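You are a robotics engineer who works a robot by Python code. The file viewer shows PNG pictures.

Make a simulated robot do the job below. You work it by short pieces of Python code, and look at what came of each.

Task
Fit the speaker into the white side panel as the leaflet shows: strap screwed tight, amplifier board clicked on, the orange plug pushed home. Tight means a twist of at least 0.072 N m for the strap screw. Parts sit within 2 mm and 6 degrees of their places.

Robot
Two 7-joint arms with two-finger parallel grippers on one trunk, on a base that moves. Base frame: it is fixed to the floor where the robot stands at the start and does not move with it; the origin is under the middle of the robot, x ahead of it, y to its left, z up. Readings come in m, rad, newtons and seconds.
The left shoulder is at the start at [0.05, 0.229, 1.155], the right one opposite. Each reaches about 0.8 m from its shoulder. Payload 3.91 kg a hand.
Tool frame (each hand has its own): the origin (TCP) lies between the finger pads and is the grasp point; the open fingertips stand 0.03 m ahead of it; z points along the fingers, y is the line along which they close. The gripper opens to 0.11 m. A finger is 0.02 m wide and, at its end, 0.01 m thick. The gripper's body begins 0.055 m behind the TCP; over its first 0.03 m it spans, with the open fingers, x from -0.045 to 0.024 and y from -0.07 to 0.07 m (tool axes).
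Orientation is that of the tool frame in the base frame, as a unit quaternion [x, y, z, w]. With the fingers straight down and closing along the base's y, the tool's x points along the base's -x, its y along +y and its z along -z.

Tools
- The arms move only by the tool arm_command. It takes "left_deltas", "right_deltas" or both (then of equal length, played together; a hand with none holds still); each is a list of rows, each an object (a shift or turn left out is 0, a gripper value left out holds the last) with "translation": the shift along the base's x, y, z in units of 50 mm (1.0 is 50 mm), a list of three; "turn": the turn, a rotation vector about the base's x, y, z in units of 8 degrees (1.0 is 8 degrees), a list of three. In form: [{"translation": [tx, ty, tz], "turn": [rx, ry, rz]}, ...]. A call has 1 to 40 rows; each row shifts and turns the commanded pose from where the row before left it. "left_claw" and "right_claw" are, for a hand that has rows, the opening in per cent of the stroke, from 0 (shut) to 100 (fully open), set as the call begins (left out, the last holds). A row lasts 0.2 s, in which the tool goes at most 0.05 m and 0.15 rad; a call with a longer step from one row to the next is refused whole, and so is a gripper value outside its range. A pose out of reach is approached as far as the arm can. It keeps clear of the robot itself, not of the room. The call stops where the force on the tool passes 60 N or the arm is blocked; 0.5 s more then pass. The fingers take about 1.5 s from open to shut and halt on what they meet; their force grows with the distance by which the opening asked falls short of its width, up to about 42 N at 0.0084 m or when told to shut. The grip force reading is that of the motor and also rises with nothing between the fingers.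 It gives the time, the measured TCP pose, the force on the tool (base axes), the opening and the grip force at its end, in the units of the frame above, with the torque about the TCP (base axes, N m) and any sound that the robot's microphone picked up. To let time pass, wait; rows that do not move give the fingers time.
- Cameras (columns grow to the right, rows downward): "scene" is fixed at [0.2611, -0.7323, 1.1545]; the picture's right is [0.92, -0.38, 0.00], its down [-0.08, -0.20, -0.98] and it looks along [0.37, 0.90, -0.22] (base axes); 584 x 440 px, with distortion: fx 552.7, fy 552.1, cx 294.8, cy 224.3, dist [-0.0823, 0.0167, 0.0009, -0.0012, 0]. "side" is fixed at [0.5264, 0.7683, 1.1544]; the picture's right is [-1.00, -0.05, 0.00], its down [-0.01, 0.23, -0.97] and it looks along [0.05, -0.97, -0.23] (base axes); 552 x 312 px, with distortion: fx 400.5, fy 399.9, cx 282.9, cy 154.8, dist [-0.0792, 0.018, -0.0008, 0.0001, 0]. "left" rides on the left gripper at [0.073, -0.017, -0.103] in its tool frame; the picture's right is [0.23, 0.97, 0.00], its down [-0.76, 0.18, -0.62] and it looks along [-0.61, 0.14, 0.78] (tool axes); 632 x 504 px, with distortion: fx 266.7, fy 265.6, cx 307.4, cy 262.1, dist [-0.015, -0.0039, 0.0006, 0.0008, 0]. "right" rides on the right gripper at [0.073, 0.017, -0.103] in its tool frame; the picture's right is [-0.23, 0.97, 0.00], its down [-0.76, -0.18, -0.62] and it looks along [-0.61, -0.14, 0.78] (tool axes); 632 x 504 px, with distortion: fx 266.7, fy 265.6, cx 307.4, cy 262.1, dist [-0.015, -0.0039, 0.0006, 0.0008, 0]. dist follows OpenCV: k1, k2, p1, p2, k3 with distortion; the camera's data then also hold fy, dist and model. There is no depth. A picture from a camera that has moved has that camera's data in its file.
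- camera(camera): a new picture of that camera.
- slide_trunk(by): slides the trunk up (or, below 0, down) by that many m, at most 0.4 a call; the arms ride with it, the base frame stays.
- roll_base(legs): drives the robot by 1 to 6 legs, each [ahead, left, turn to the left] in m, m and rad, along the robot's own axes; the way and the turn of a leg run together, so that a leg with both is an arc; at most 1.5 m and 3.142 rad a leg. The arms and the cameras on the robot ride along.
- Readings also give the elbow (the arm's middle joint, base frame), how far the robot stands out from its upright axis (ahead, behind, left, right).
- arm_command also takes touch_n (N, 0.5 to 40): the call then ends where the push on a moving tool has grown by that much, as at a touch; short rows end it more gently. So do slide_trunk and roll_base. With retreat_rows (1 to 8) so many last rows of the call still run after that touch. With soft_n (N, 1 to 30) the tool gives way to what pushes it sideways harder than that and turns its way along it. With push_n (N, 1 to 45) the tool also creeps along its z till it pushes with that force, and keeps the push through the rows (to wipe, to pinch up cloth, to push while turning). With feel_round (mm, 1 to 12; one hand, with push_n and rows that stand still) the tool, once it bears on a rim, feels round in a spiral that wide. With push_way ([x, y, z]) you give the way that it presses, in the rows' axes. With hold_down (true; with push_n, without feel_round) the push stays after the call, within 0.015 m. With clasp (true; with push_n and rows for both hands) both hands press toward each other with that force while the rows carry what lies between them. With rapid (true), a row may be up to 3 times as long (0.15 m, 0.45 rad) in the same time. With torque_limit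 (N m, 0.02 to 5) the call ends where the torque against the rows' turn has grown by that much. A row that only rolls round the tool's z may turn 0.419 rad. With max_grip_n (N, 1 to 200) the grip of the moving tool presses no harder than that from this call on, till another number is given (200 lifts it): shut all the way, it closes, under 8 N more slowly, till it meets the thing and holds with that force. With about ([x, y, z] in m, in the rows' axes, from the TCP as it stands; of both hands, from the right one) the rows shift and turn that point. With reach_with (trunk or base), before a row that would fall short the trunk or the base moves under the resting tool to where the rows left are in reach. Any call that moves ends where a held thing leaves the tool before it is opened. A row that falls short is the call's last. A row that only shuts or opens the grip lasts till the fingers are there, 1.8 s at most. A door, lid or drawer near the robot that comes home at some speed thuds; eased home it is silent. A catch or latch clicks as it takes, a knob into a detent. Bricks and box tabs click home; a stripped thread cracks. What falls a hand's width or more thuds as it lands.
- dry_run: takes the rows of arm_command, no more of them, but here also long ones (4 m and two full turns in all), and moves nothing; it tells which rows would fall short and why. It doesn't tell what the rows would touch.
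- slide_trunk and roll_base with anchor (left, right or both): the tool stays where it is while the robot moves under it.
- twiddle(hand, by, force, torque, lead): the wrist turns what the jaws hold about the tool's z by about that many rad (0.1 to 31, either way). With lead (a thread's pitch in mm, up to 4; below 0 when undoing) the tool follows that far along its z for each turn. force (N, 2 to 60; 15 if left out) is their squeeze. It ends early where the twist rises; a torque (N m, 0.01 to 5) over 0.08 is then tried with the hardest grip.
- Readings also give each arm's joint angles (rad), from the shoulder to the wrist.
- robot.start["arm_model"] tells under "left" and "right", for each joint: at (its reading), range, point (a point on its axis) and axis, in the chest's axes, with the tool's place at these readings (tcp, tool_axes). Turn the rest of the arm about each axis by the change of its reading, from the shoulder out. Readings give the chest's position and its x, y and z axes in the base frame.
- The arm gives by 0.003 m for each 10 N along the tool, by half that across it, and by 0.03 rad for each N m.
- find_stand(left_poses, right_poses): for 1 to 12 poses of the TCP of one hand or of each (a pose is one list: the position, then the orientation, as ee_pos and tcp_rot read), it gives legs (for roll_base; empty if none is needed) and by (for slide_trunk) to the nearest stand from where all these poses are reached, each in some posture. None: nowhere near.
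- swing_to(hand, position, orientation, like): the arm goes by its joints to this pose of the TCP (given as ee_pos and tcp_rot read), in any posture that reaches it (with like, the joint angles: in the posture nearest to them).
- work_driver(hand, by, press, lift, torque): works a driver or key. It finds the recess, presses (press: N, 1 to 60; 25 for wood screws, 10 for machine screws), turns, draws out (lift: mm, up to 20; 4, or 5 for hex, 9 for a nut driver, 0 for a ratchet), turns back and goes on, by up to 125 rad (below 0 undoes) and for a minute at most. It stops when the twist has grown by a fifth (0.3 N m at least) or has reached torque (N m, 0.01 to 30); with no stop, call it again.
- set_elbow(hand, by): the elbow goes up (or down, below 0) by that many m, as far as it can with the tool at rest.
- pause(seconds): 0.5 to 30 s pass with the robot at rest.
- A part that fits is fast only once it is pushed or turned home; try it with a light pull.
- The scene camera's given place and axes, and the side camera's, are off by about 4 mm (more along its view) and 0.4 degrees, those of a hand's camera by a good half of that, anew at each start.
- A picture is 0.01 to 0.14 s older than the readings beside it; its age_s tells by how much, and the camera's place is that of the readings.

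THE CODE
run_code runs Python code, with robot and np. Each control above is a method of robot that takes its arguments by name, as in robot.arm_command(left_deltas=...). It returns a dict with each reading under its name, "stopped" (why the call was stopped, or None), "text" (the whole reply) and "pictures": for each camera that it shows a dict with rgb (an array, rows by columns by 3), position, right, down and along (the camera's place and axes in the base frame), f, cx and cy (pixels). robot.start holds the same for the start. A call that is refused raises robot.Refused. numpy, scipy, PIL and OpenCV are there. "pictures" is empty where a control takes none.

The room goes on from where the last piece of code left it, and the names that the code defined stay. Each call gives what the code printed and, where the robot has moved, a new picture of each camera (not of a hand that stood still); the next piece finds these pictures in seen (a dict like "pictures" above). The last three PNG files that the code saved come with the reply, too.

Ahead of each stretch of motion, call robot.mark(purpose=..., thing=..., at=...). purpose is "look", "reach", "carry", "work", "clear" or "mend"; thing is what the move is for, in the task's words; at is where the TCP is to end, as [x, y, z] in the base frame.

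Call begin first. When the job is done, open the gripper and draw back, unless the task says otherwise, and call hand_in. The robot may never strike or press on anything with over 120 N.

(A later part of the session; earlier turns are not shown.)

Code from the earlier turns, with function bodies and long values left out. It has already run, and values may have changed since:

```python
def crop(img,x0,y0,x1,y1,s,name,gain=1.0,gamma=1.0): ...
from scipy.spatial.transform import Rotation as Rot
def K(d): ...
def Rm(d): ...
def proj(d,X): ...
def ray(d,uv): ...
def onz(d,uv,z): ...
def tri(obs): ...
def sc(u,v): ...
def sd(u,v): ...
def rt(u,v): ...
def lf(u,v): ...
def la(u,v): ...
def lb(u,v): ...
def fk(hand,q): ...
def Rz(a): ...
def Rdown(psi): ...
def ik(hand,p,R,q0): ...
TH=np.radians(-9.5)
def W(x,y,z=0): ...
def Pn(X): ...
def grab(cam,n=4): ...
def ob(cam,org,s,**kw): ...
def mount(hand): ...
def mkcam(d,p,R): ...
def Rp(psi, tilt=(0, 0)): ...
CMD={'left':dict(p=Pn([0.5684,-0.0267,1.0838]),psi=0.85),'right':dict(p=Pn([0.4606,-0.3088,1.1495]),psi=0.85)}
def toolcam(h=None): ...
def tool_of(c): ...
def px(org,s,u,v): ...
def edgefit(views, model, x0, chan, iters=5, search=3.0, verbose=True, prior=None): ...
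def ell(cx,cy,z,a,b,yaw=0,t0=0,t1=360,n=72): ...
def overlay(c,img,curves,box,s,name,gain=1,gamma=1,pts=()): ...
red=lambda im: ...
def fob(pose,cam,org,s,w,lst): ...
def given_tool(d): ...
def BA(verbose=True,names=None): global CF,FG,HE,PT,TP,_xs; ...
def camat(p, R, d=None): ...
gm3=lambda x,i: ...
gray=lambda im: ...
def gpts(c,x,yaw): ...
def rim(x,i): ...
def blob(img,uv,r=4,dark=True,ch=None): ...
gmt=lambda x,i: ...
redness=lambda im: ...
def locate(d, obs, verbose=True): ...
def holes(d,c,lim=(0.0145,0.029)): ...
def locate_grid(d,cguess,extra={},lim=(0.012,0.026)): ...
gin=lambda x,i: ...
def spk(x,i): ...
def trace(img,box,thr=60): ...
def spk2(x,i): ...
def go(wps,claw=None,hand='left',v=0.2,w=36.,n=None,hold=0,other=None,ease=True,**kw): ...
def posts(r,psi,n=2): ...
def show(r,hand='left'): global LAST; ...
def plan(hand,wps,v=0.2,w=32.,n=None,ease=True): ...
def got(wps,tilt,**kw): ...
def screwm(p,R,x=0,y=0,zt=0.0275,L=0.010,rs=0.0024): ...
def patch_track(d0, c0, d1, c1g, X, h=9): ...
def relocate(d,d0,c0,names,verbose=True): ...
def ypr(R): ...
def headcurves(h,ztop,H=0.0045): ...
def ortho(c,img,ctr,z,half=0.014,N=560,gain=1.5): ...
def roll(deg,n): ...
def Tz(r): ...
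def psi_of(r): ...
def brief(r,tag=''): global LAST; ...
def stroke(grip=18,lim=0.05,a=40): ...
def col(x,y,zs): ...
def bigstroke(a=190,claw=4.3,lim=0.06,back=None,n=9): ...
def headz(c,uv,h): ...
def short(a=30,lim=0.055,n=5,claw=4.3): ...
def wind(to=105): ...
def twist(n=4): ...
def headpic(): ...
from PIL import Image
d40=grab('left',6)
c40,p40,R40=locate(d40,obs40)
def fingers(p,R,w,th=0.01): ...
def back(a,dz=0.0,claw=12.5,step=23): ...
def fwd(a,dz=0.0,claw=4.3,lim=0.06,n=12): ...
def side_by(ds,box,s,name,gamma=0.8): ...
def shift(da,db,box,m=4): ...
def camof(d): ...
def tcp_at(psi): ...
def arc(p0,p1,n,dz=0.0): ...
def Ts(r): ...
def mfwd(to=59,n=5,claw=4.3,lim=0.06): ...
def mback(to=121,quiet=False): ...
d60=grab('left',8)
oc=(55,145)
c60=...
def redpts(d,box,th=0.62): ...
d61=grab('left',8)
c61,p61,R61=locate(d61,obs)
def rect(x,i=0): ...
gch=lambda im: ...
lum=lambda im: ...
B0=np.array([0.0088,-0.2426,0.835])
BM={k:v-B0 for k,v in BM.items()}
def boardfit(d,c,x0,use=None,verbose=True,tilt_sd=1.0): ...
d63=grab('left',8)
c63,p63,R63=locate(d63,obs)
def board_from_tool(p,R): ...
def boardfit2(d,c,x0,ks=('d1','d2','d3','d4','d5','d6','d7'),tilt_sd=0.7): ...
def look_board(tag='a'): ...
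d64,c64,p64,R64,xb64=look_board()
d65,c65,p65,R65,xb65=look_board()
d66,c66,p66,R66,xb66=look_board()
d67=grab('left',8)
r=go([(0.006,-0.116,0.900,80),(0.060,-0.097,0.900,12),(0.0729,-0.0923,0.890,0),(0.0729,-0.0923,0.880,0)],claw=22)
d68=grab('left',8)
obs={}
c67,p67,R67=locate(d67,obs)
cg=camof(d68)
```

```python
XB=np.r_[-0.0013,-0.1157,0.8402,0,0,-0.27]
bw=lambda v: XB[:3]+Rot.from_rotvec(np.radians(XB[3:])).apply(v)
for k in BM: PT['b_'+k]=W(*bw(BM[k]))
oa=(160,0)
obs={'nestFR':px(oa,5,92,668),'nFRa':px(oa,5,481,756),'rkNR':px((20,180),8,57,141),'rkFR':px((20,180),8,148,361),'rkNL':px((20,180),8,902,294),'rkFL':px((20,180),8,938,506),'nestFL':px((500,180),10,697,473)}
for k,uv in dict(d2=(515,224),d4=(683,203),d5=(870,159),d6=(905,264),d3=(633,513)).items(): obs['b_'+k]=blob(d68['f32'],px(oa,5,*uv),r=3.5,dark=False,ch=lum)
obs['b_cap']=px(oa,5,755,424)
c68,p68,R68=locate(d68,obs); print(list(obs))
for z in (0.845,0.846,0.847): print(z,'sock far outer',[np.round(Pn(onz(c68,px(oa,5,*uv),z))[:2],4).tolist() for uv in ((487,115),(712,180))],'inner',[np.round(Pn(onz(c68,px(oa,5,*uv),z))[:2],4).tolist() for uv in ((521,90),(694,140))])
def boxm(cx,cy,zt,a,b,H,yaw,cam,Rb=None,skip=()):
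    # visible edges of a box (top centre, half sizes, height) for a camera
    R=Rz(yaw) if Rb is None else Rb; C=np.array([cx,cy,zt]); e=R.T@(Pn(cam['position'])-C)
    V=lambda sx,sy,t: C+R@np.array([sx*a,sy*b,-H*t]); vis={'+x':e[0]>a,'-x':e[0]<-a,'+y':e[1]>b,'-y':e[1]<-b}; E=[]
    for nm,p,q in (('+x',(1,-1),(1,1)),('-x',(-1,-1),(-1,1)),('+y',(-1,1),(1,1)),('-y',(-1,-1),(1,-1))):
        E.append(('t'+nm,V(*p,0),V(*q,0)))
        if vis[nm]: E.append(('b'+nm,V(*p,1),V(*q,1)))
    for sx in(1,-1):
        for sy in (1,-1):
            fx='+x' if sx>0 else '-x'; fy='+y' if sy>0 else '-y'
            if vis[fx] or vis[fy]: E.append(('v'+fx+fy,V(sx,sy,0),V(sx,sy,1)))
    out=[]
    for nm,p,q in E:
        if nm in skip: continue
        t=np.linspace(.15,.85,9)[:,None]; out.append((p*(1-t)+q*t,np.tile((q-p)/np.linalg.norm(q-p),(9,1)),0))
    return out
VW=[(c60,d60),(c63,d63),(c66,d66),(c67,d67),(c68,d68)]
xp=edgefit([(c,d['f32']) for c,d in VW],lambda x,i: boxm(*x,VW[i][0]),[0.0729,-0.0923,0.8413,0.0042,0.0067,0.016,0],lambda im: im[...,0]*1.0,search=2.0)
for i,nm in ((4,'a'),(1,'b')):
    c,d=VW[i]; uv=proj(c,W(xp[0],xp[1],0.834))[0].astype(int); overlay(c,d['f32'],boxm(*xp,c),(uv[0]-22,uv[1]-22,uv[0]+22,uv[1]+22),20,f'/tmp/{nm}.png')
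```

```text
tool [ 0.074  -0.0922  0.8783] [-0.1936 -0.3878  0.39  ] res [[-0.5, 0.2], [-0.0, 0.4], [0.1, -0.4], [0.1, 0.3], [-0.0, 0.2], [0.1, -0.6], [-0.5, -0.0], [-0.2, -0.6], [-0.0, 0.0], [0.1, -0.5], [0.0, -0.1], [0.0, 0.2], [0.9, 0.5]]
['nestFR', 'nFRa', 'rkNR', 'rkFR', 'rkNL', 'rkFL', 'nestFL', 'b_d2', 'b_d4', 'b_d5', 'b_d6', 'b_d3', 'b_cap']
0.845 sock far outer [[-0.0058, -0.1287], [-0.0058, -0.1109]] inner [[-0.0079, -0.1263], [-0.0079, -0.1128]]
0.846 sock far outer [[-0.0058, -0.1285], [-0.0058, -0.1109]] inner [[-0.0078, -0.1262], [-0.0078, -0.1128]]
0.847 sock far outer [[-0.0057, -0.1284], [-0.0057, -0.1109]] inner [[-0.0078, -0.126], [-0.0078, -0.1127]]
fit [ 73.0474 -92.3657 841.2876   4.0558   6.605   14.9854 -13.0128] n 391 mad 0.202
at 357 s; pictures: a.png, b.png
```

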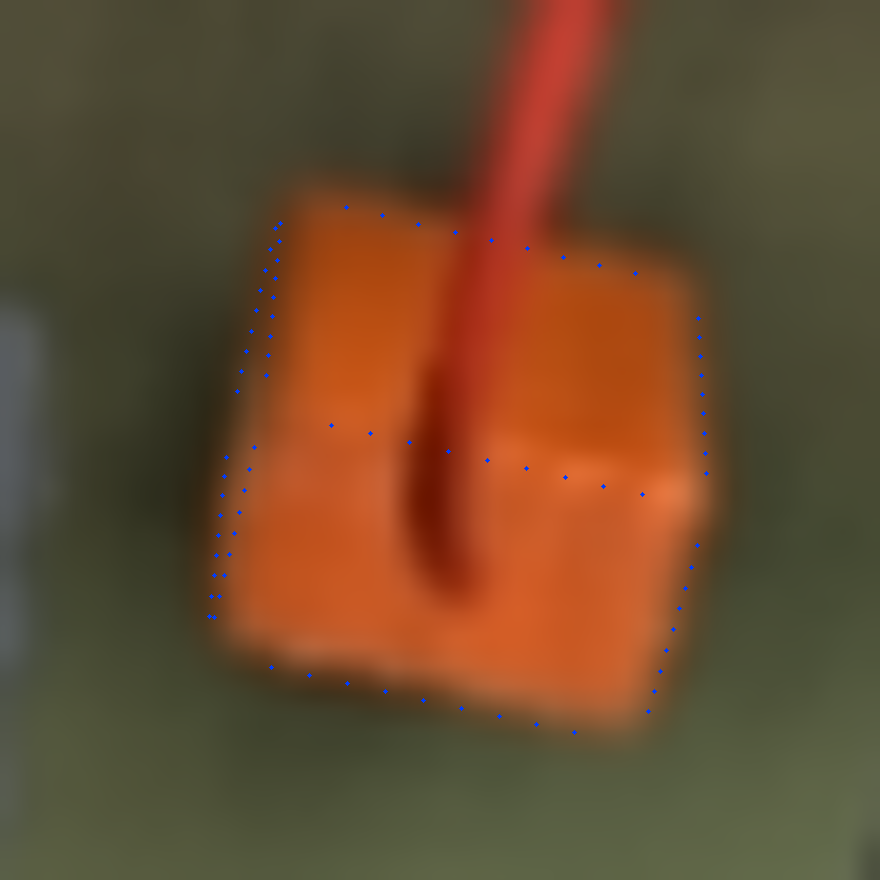

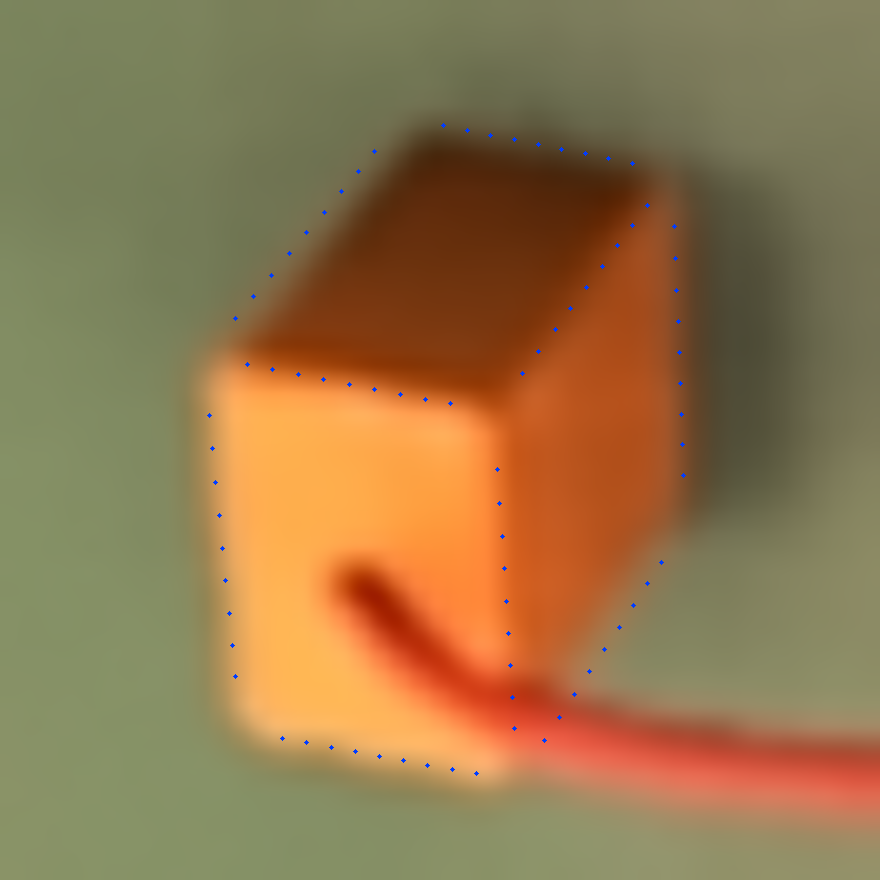

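```python
r=got([(0.0721,-0.0924,0.865,-0.1)],(0.3,-0.3),n=4,claw=18)
d69=grab('left',6)
r=robot.arm_command(left_deltas=[{}],left_claw=0,max_grip_n=28); show(r)
d70=grab('left',8)
side_by([d69,d70],(275,185,335,255),10,'/tmp/a.png',0.8)
```

```text
t 358.2 | P [ 0.0735 -0.0921  0.8649] yaw,tx,ty [-0.26  0.21  0.25] F [-0.1 -0.1 -0.7] T [ 0.03  0.01 -0.02] w 0.0198 gf 0.0
    left joints allow a turn about the tool's z of: [0.873, -5.236]
   cmd [ 0.0721 -0.0924  0.865  -0.1   ] read-cmd mm [ 1.4  0.3 -0.1]
t 359.1 | P [ 0.0734 -0.0923  0.8651] yaw,tx,ty [-0.48  0.24 -0.1 ] F [-0.  -0.9  0.3] T [ 0.   -0.02  0.01] w 0.0121 gf 24.2
    left joints allow a turn about the tool's z of: [0.873, -5.236]
at 359 s; pictures: scene, left, side, a.png
```

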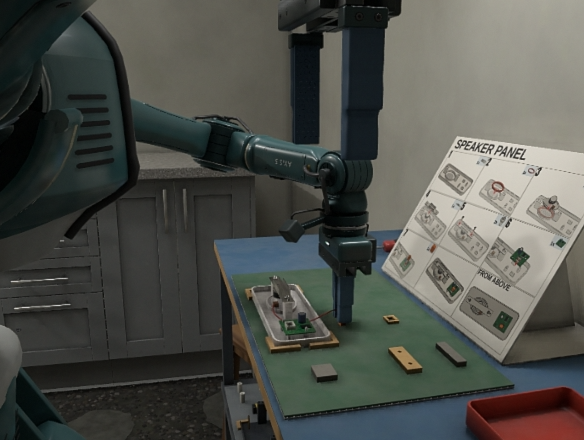

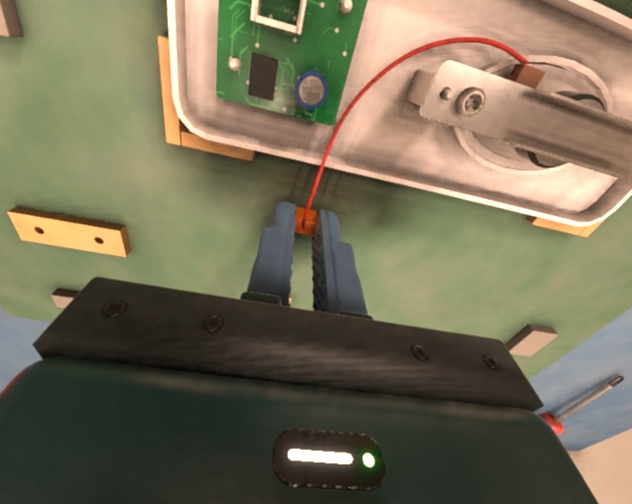

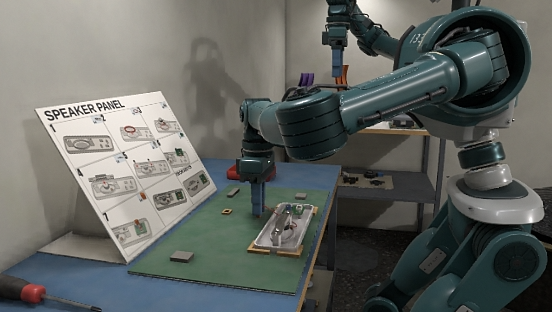

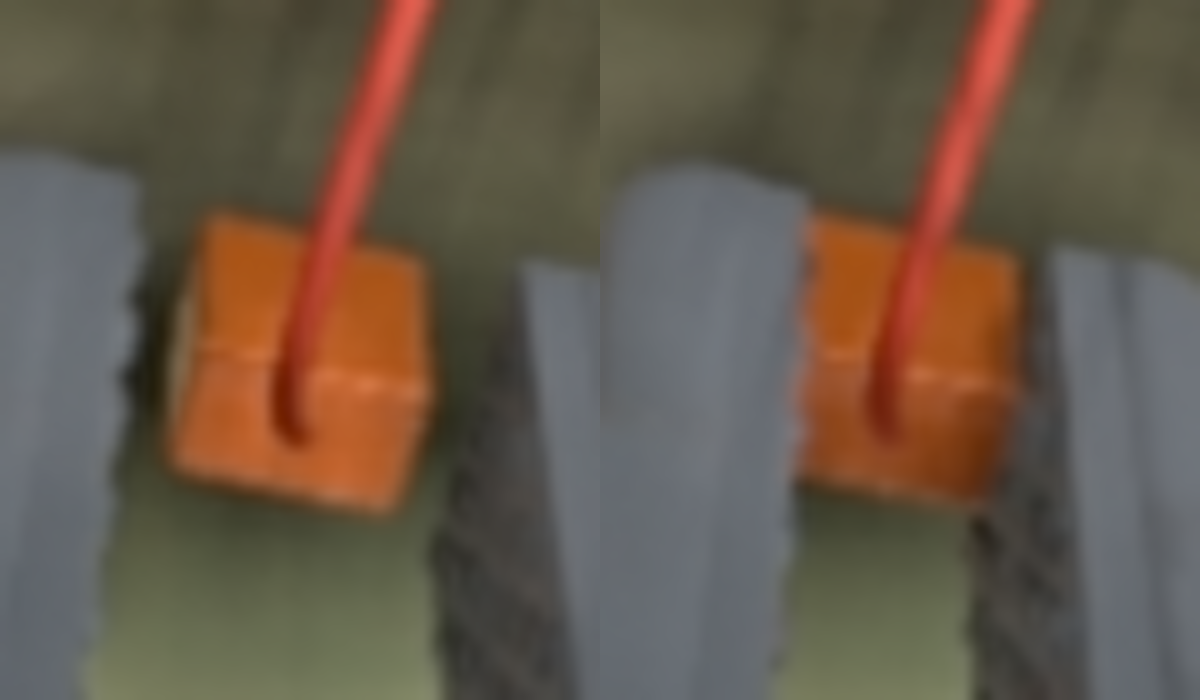

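```python
def loc0(d,d0,c0,names,h=7,th=0.85):
    cg=camof(d); 
    for it in range(2):
        obs={}
        for k in names:
            u=proj(cg,PT[k])[0]
            if not(12<u[0]<620 and 12<u[1]<300): continue
            uv,sc_=patch_track(d0,c0,d,cg,PT[k],h=h)
            if sc_>th: obs[k]=uv
        cg,p,R=locate(d,obs,verbose=(it==1))
    print(list(obs)); return cg,p,R
N0=['nestFR','nFRa','rkNR','rkFR','rkNL','rkFL','nestFL','b_d2','b_d4','b_d5','b_d6','b_d3']
c69,p69,R69=loc0(d69,d68,c68,N0); c70,p70,R70=loc0(d70,d68,c68,N0)
red=lambda im: im[...,0]-0.5*im[...,2]
x69=edgefit([(c69,d69['f32'])],lambda x,i: boxm(x[0],x[1],0.8413,xp[3],xp[4],x[2],x[3],c69,skip=('b-y','v-x-y','t-y')),[xp[0],xp[1],0.0155,0],red,search=2.0)
x70=edgefit([(c70,d70['f32'])],lambda x,i: boxm(x[0],x[1],0.8413,xp[3],xp[4],x[2],x[3],c70,skip=('b-y','v-x-y','t-y','v+x-y','t+y')),[xp[0],xp[1],0.0155,0],red,search=2.0)
print('in hand',(np.r_[x70[:2],0.8413]-p70)*1e3)
overlay(c70,d70['f32'],boxm(x70[0],x70[1],0.8413,xp[3],xp[4],x70[2],x70[3],c70),(283,198,327,242),20,'/tmp/a.png')
```

```text
tool [ 0.0735 -0.0926  0.8637] [-0.1798  0.16    0.2161] res [[-0.2, -0.2], [-0.3, 0.3], [0.0, -0.1], [0.0, 0.0], [0.0, -0.1], [-0.0, -0.2], [-0.0, 0.1], [-0.0, -0.0], [0.1, -0.1], [0.0, -0.0], [0.3, 0.3]]
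['nestFR', 'nFRa', 'rkFR', 'rkNL', 'rkFL', 'nestFL', 'b_d2', 'b_d4', 'b_d5', 'b_d6', 'b_d3']
tool [ 0.0734 -0.0928  0.8637] [-0.5122  0.0823 -0.0711] res [[-0.0, -0.1], [-0.4, 0.2], [-0.0, -0.1], [0.0, 0.0], [0.0, -0.1], [-0.1, -0.2], [-0.0, 0.1], [-0.0, -0.0], [0.1, -0.2], [-0.0, -0.0], [0.3, 0.2]]
['nestFR', 'nFRa', 'rkFR', 'rkNL', 'rkFL', 'nestFL', 'b_d2', 'b_d4', 'b_d5', 'b_d6', 'b_d3']
fit [ 72.5962 -92.5395  15.0375  20.5101] n 51 mad 0.194
fit [ 72.8634 -93.2663  15.2618  -5.6567] n 35 mad 0.121
in hand [ -0.586   -0.4516 -22.412 ]
at 359 s; pictures: a.png
```

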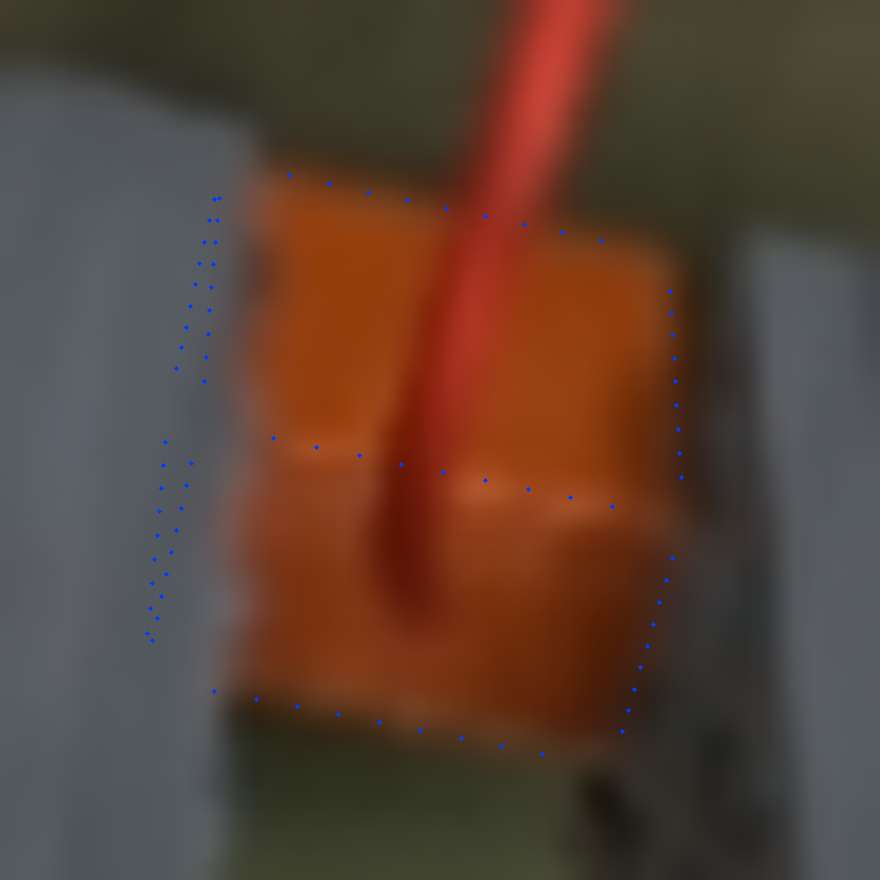

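```python
Rpl=R70.T@Rz(TH)@Rz(np.radians(-0.4)); ppl=R70.T@(W(0.0729,-0.0931,0.8413)-W(*p70))
robot.mark(purpose='carry',thing='orange plug',at=W(-0.0116,-0.1193,0.8786).tolist())
r=go([(0.0721,-0.0924,0.882,-0.1),(0.060,-0.098,0.900,0),(0.0,-0.1185,0.901,0.1),(-0.0127,-0.1194,0.895,0.1),(-0.0127,-0.1194,0.8878,0.1)],n=9)
d71=grab('left',8)
Image.fromarray(d71['rgb']).resize((1264,1008),Image.LANCZOS).save('/tmp/a.png')
crop(d71['f32'],260,170,350,265,11,'/tmp/b.png',gamma=0.8)
```

```text
t 361.4 | P [-0.0117 -0.1193  0.8891] yaw,tx,ty [-0.48  0.24 -0.1 ] F [-0.4 -0.5  0.5] T [-0.01 -0.05  0.  ] w 0.0121 gf 23.5
    left joints allow a turn about the tool's z of: [1.222, -4.887]
   cmd [-0.0127 -0.1194  0.8878  0.1   ] read-cmd mm [1.  0.1 1.3]
at 361 s; pictures: scene, left, side, a.png, b.png
```

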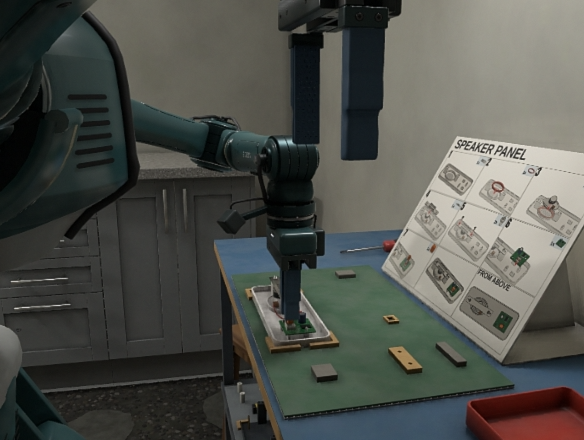

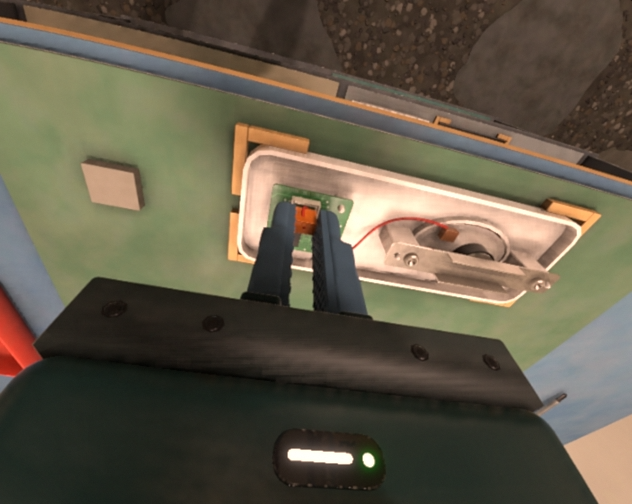

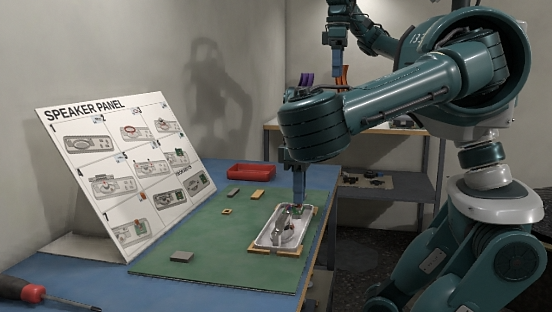

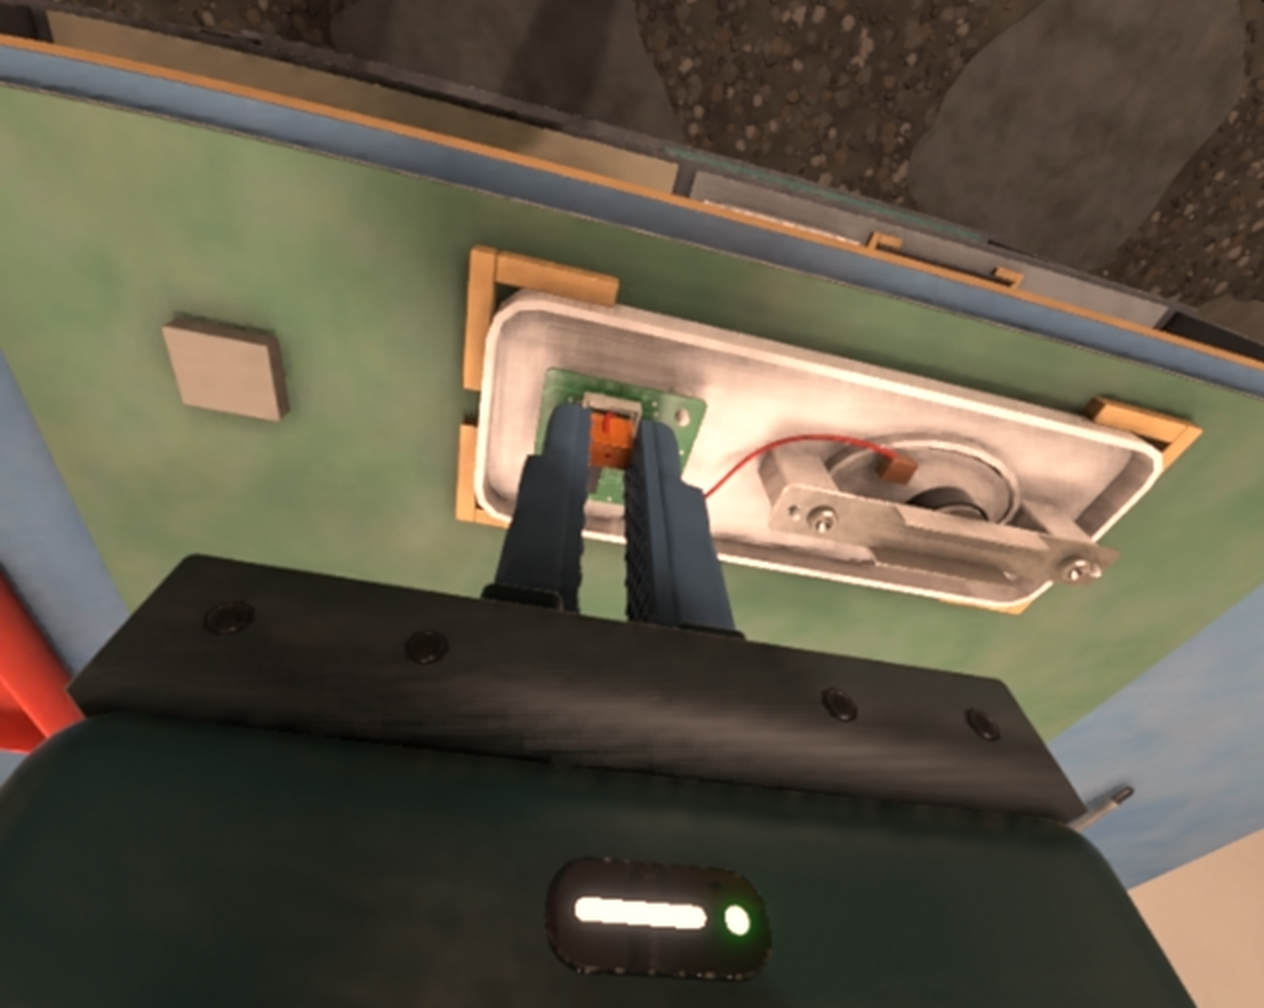

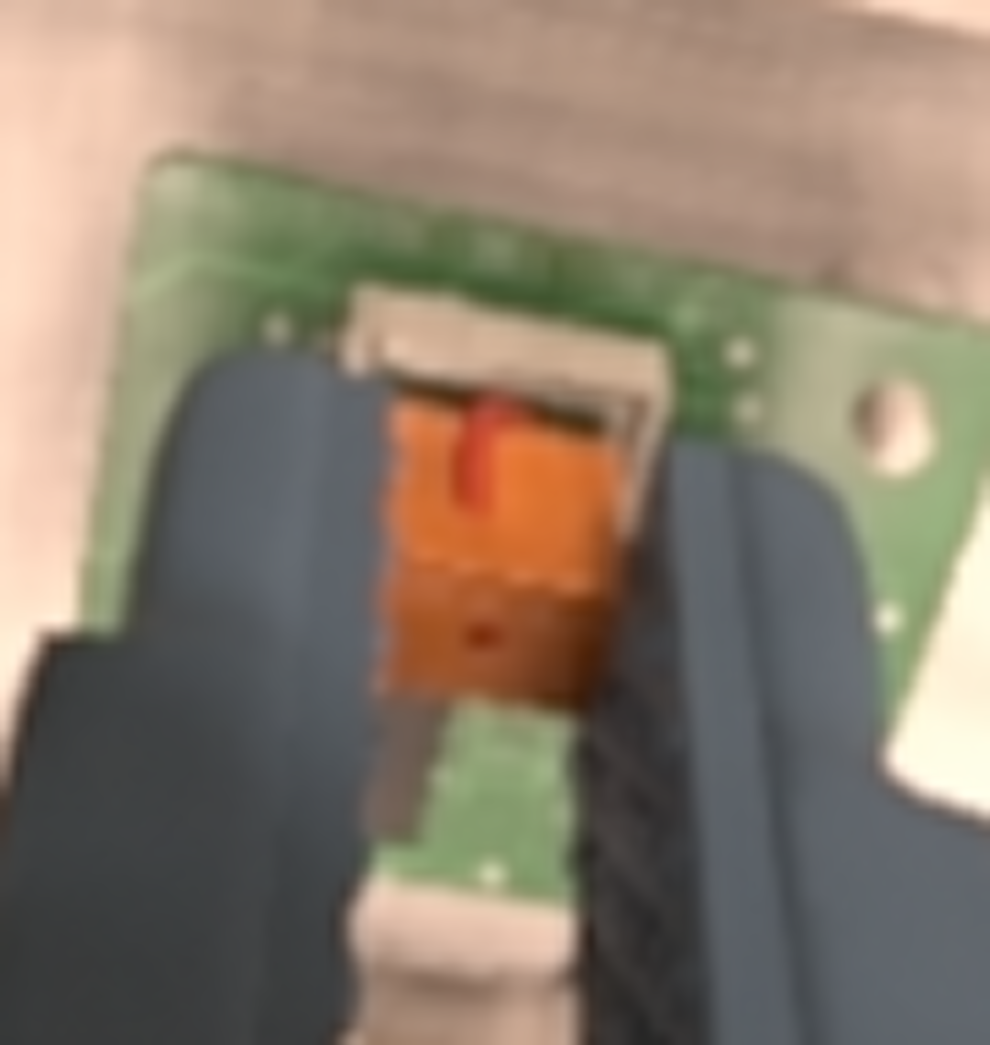

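```python
o=(260,170)
cg=camof(d71); obs={}
for k in ('nestNR','nNRa','nestFR'):
    uv,sc_=patch_track(d60,c60,d71,cg,PT[k],h=6); print(k,uv,sc_)
    if sc_>0.8: obs[k]=uv
for k,uv in dict(d7=(276,328),d6=(887,619),d3=(492,875)).items(): obs['b_'+k]=blob(d71['f32'],px(o,11,*uv),r=2.4,dark=False,ch=lum)
crop(d71['f32'],535,185,615,245,10,'/tmp/c.png')
print(np.round((proj(cg,PT['nestNL'])[0]-[535,185]+.5)*10-.5))
c71,p71,R71=locate(d71,obs)
def plug_from_tool(p,R): return Pn(W(*p)+R@ppl), Rz(TH).T@R@Rpl
pt_,Rb=plug_from_tool(p71,R71); print('plug top',pt_,'foot',pt_+Rb@[0,0,-0.016],np.degrees(Rot.from_matrix(Rb).as_rotvec()))
# socket rim fit in the views without the plug
def rim(x,off,z0,yaw=0):
    cx,cy,z,ao,bo,ai,bi=x; out=[]
    for a,b in ((ao,bo),(ai,bi)):
        for p0,p1 in (((-a,-b),(-a,b)),((a,-b),(a,b)),((-a,-b),(a,-b)),((-a,b),(a,b))):
            t=np.linspace(.2,.8,8)[:,None]; P=np.c_[np.array(p0)*(1-t)+np.array(p1)*t+[cx,cy],0*t+z]@Rz(yaw).T+off
            out.append((P,np.tile((P[-1]-P[0])/np.linalg.norm(P[-1]-P[0]),(8,1)),0))
    return out
VS=[(c40,d40,B0,0),(c61,d61,B0,0),(c68,d68,XB[:3],np.radians(XB[5])),(c70,d70,XB[:3],np.radians(XB[5])),(c67,d67,XB[:3],np.radians(XB[5]))]
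xs=edgefit([(c,d['f32']) for c,d,_,_ in VS],lambda x,i: rim(x,VS[i][2],0,VS[i][3]),[-0.0108,-0.0042,0.006,0.0063,0.0088,0.0043,0.0068],lambda im: im[...,0],search=1.5)
print('socket centre',bw(xs[:3]))
overlay(c71,d71['f32'],rim(xs,XB[:3],0,np.radians(XB[5]))+boxm(*pt_,0.004,0.0065,0.016,0,c71,Rb=Rb),(283,188,331,240),20,'/tmp/a.png',gamma=0.9)
crop(d71['f32'],283,188,331,240,20,'/tmp/b.png',gamma=1.2)
```

```text
nestNR [235.1071 123.846 ] 0.97912097
nNRa [310.1443 139.1377] 0.9876175
nestFR [226.7505 259.1693] 0.945408
[661. 291.]
tool [-0.0113 -0.1199  0.8863] [-0.3384  0.0872 -0.0785] res [[-0.3, -0.1], [-0.5, 1.8], [0.2, -0.2], [-0.1, -0.1], [0.3, 0.4], [0.5, -3.4]]
plug top [-0.0118 -0.1202  0.8638] foot [-0.0118 -0.1202  0.8478] [ 0.0047 -0.0077 -0.2262]
fit [-10.7793  -4.1799   5.3463   6.2438   8.7677   4.2823   6.7564] n 253 mad 0.199
socket centre [-0.0121 -0.1198  0.8455]
at 361 s; pictures: c.png, a.png, b.png
```

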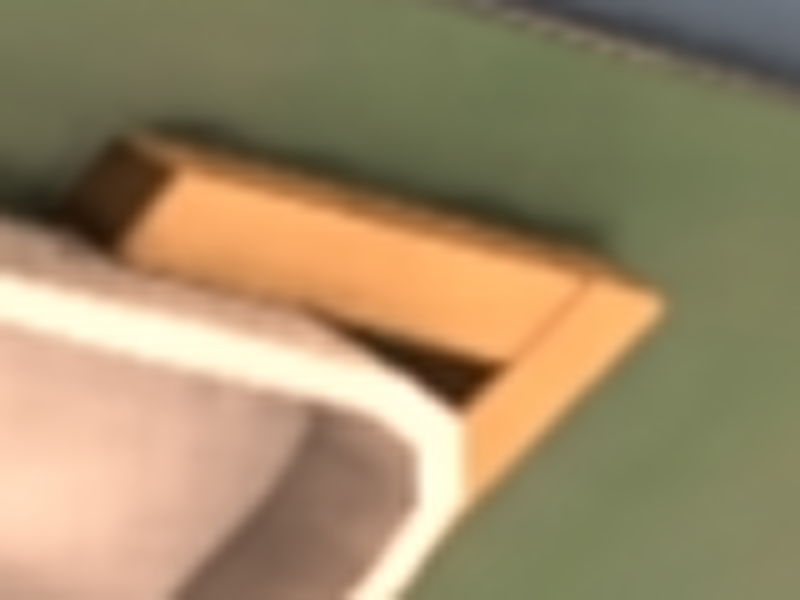

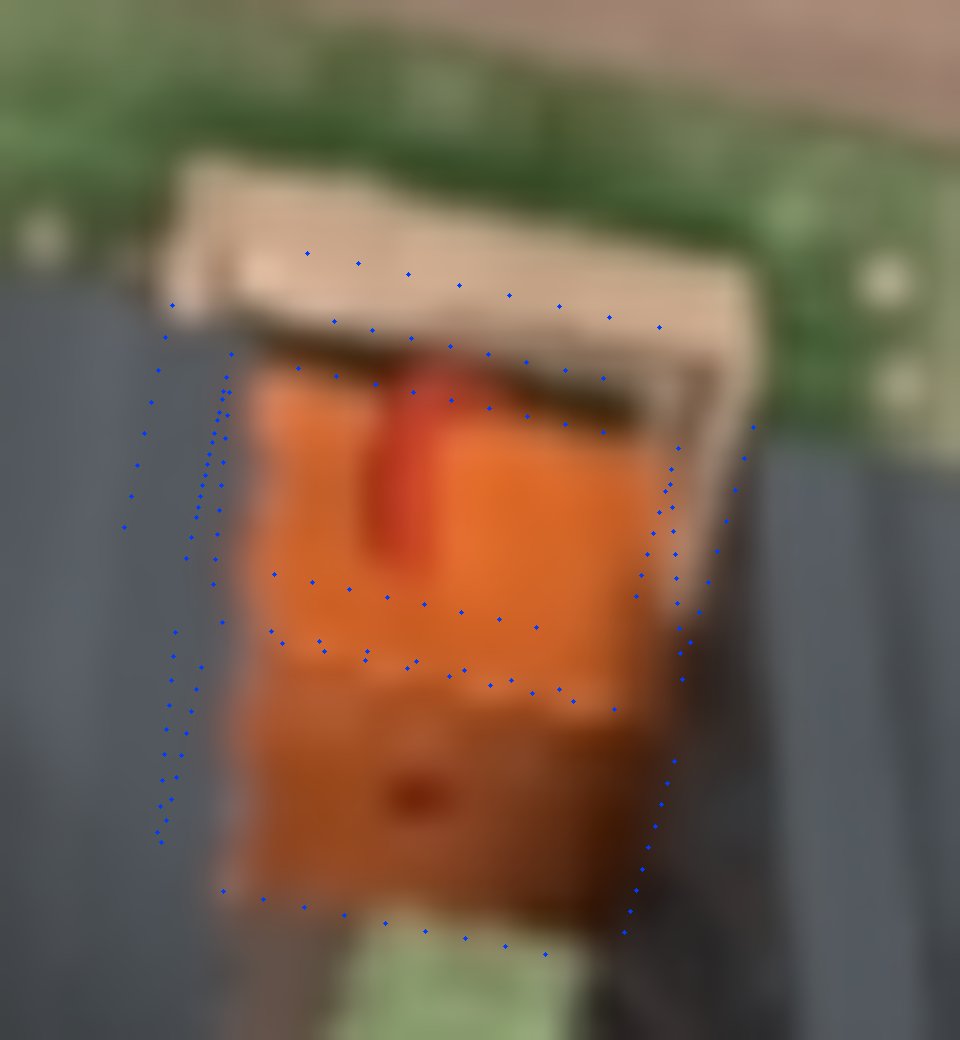

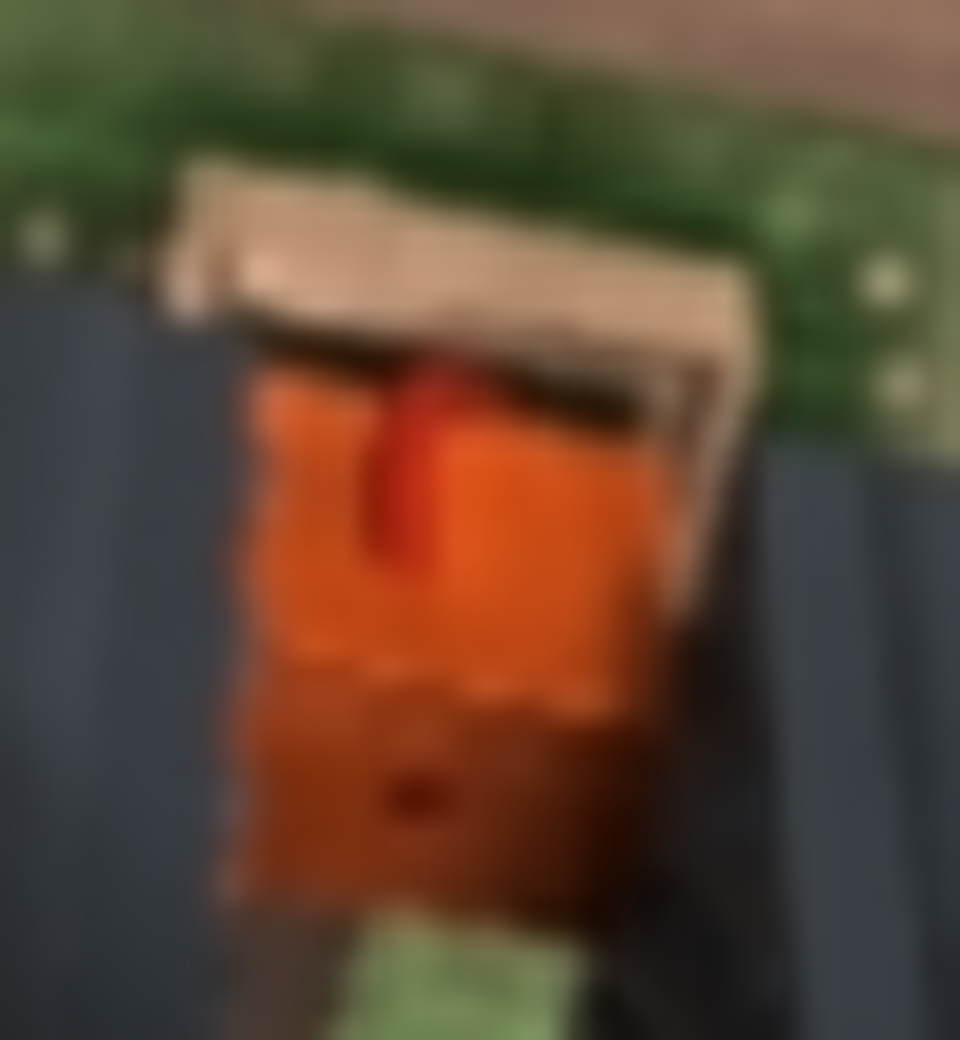

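```python
r=go([(-0.0131,-0.1188,0.8865,0.1),(-0.0131,-0.1188,0.879,0.1)],n=7,ease=False,touch_n=5)
N1=['nestNR','nestFR','nNRa','b_d7','b_d6']
def look_plug(tag='a'):
    d=grab('left',8); cg=camof(d); obs={}
    for k in ('nestNR','nestFR','nNRa','nestNL'):
        uv,sc_=patch_track(d71,c71,d,cg,PT[k],h=6)
        if sc_>0.8: obs[k]=uv-0
    # same reference: measure against where these points were in d71
    c,p,R=locate(d,obs); t,Rb=plug_from_tool(p,R); print('plug foot (if not slipped)',np.round(t+Rb@[0,0,-0.016],4),'slip px',shift(d71,d,(297,218,313,238)))
    side_by([d71,d],(280,186,334,242),11,f'/tmp/{tag}.png',0.9); return d,c,p,R
d72,c72,p72,R72=look_plug()
dS=grab('scene',8); uv=proj(CF['scene'],W(-0.012,-0.12,0.846))[0].astype(int); crop(dS['f32'],uv[0]-25,uv[1]-22,uv[0]+30,uv[1]+22,18,'/tmp/b.png',gamma=0.7)
```

```text
t 363.0 | P [-0.0123 -0.1195  0.8816] yaw,tx,ty [-0.6   0.12 -0.11] F [-0.6 -0.6  3.3] T [-0.03 -0.05 -0.03] w 0.0121 gf 23.9
    left joints allow a turn about the tool's z of: [1.222, -4.887]
   cmd [-0.0131 -0.1188  0.879   0.1   ] read-cmd mm [ 0.8 -0.7  2.6]
tool [-0.0112 -0.1195  0.8787] [-0.4709  0.0056 -0.0537] res [[-0.1, 0.1], [0.1, -0.0], [0.1, 0.1], [-0.1, -0.2]]
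plug foot (if not slipped) [-0.0117 -0.1198  0.8403] slip px [0.75 0.12 0.9 ]
at 363 s; pictures: scene, left, side, a.png, b.png
```

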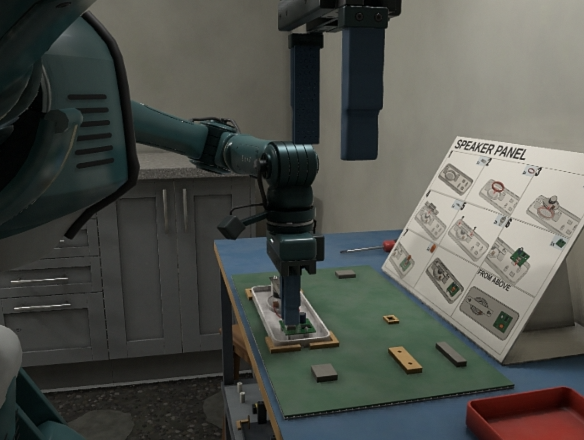

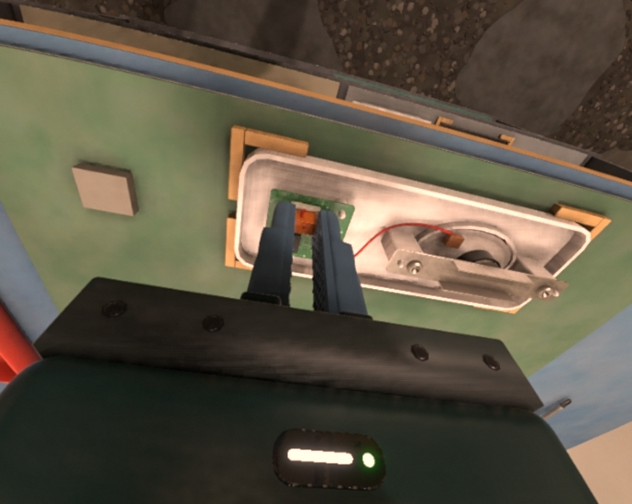

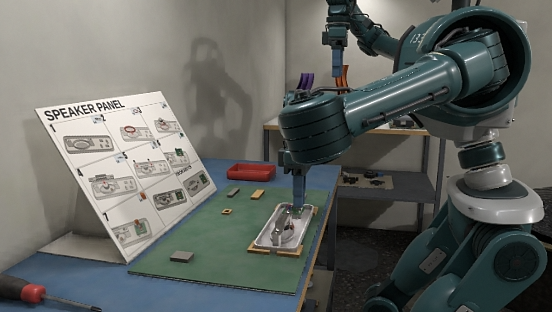

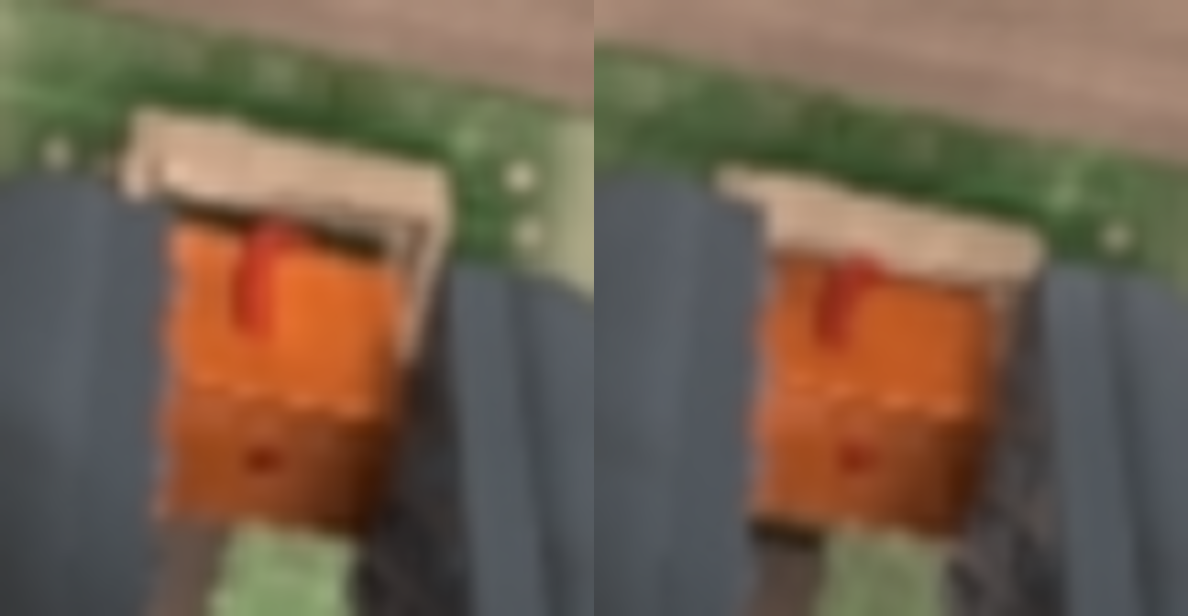

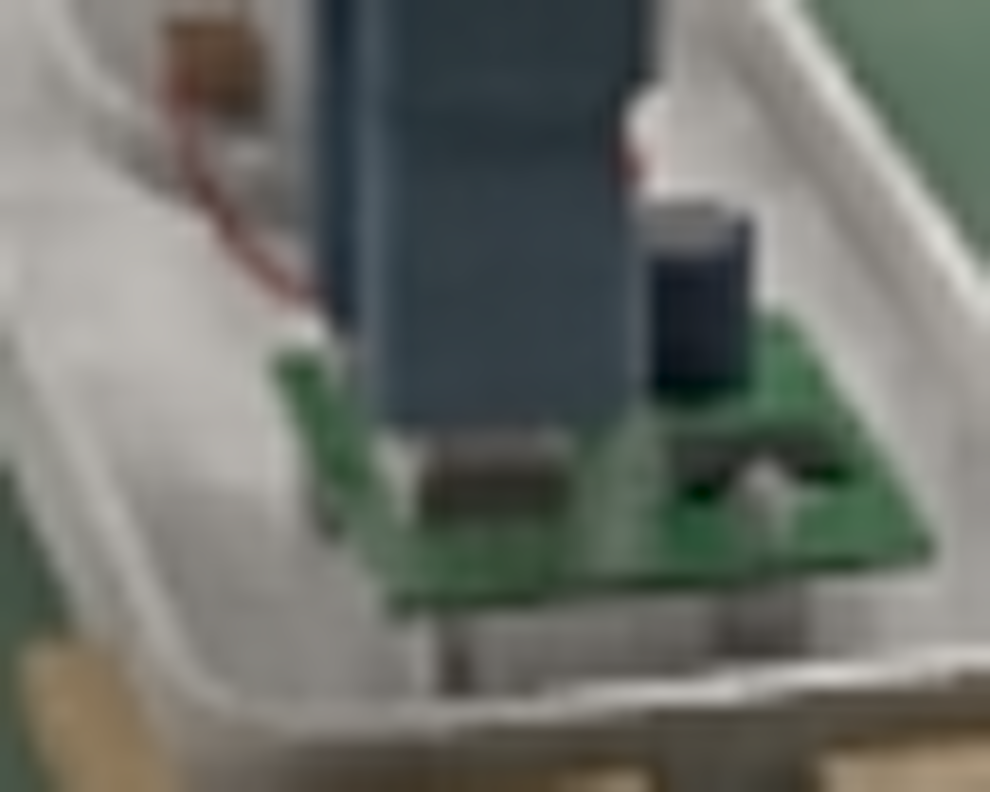

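```python
robot.mark(purpose='work',thing='orange plug',at=W(-0.0116,-0.1193,0.878).tolist())
r=go([(-0.0128,-0.1188,0.8755,0.1)],n=5,ease=False,hold=2)
print(r.get('left_mean force'))
d73,c73,p73,R73=look_plug()
```

```text
t 364.5 | P [-0.0121 -0.1197  0.8795] yaw,tx,ty [-0.6   0.02 -0.23] F [-1.8 -1.7  6. ] T [0.01 0.02 0.02] w 0.0121 gf 24.4
    left joints allow a turn about the tool's z of: [1.222, -4.887] / heard: snap
   cmd [-0.0128 -0.1188  0.8755  0.1   ] read-cmd mm [ 0.7 -0.9  4. ]
[-1.27, -1.47, 9.69]
tool [-0.0112 -0.1196  0.8776] [-0.4425 -0.0127 -0.3188] res [[-0.2, 0.2], [0.2, -0.2], [0.1, 0.0], [-0.0, -0.1]]
plug foot (if not slipped) [-0.0116 -0.12    0.8392] slip px [0.88 0.25 0.88]
at 365 s; pictures: scene, side, a.png
```

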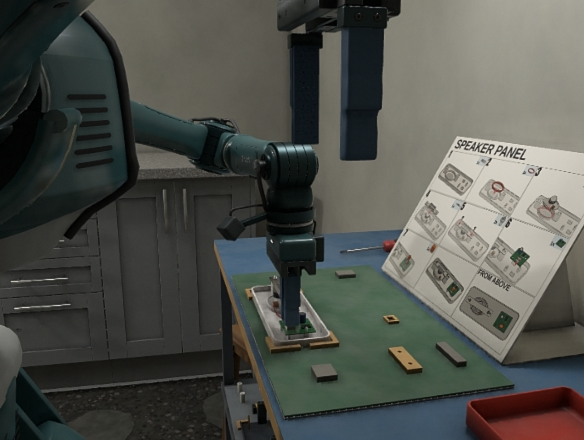

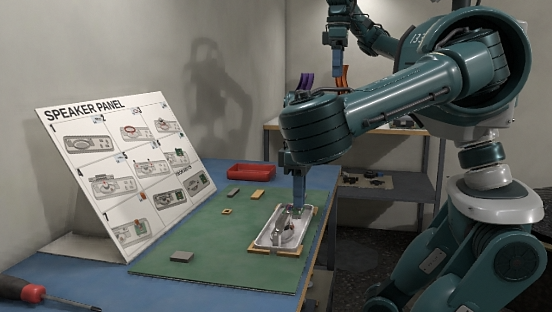

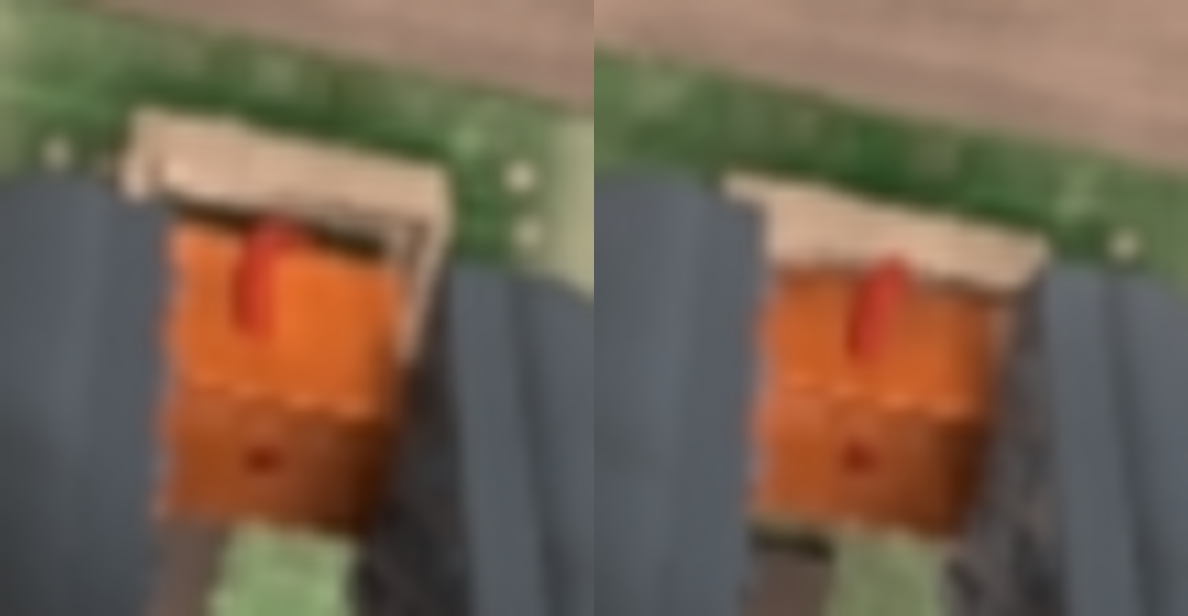

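```python
r=go([(-0.0128,-0.1191,0.8808,0.1)],n=4,ease=False,hold=2)
print(r.get('left_mean force'))
d74,c74,p74,R74=look_plug()
print('board vs hand',shift(d73,d74,(266,184,356,203)),shift(d73,d74,(334,200,356,224)))
```

```text
t 365.8 | P [-0.011  -0.1186  0.8789] yaw,tx,ty [-0.48  0.11  0.01] F [-0.9  0.3 -1.2] T [-0.05  0.03  0.  ] w 0.0121 gf 23.9
    left joints allow a turn about the tool's z of: [1.222, -4.887]
   cmd [-0.0128 -0.1191  0.8808  0.1   ] read-cmd mm [ 1.8  0.5 -1.9]
[-0.61, 0.44, -0.96]
tool [-0.0104 -0.1197  0.8784] [-0.3218 -0.0017 -0.0391] res [[-0.2, 0.2], [0.2, -0.1], [0.1, -0.1], [-0.0, -0.0]]
plug foot (if not slipped) [-0.011  -0.1201  0.84  ] slip px [0.88 0.12 0.88]
board vs hand [0. 0. 1.] [ 0.   -0.12  1.  ]
at 366 s; pictures: scene, side, a.png
```

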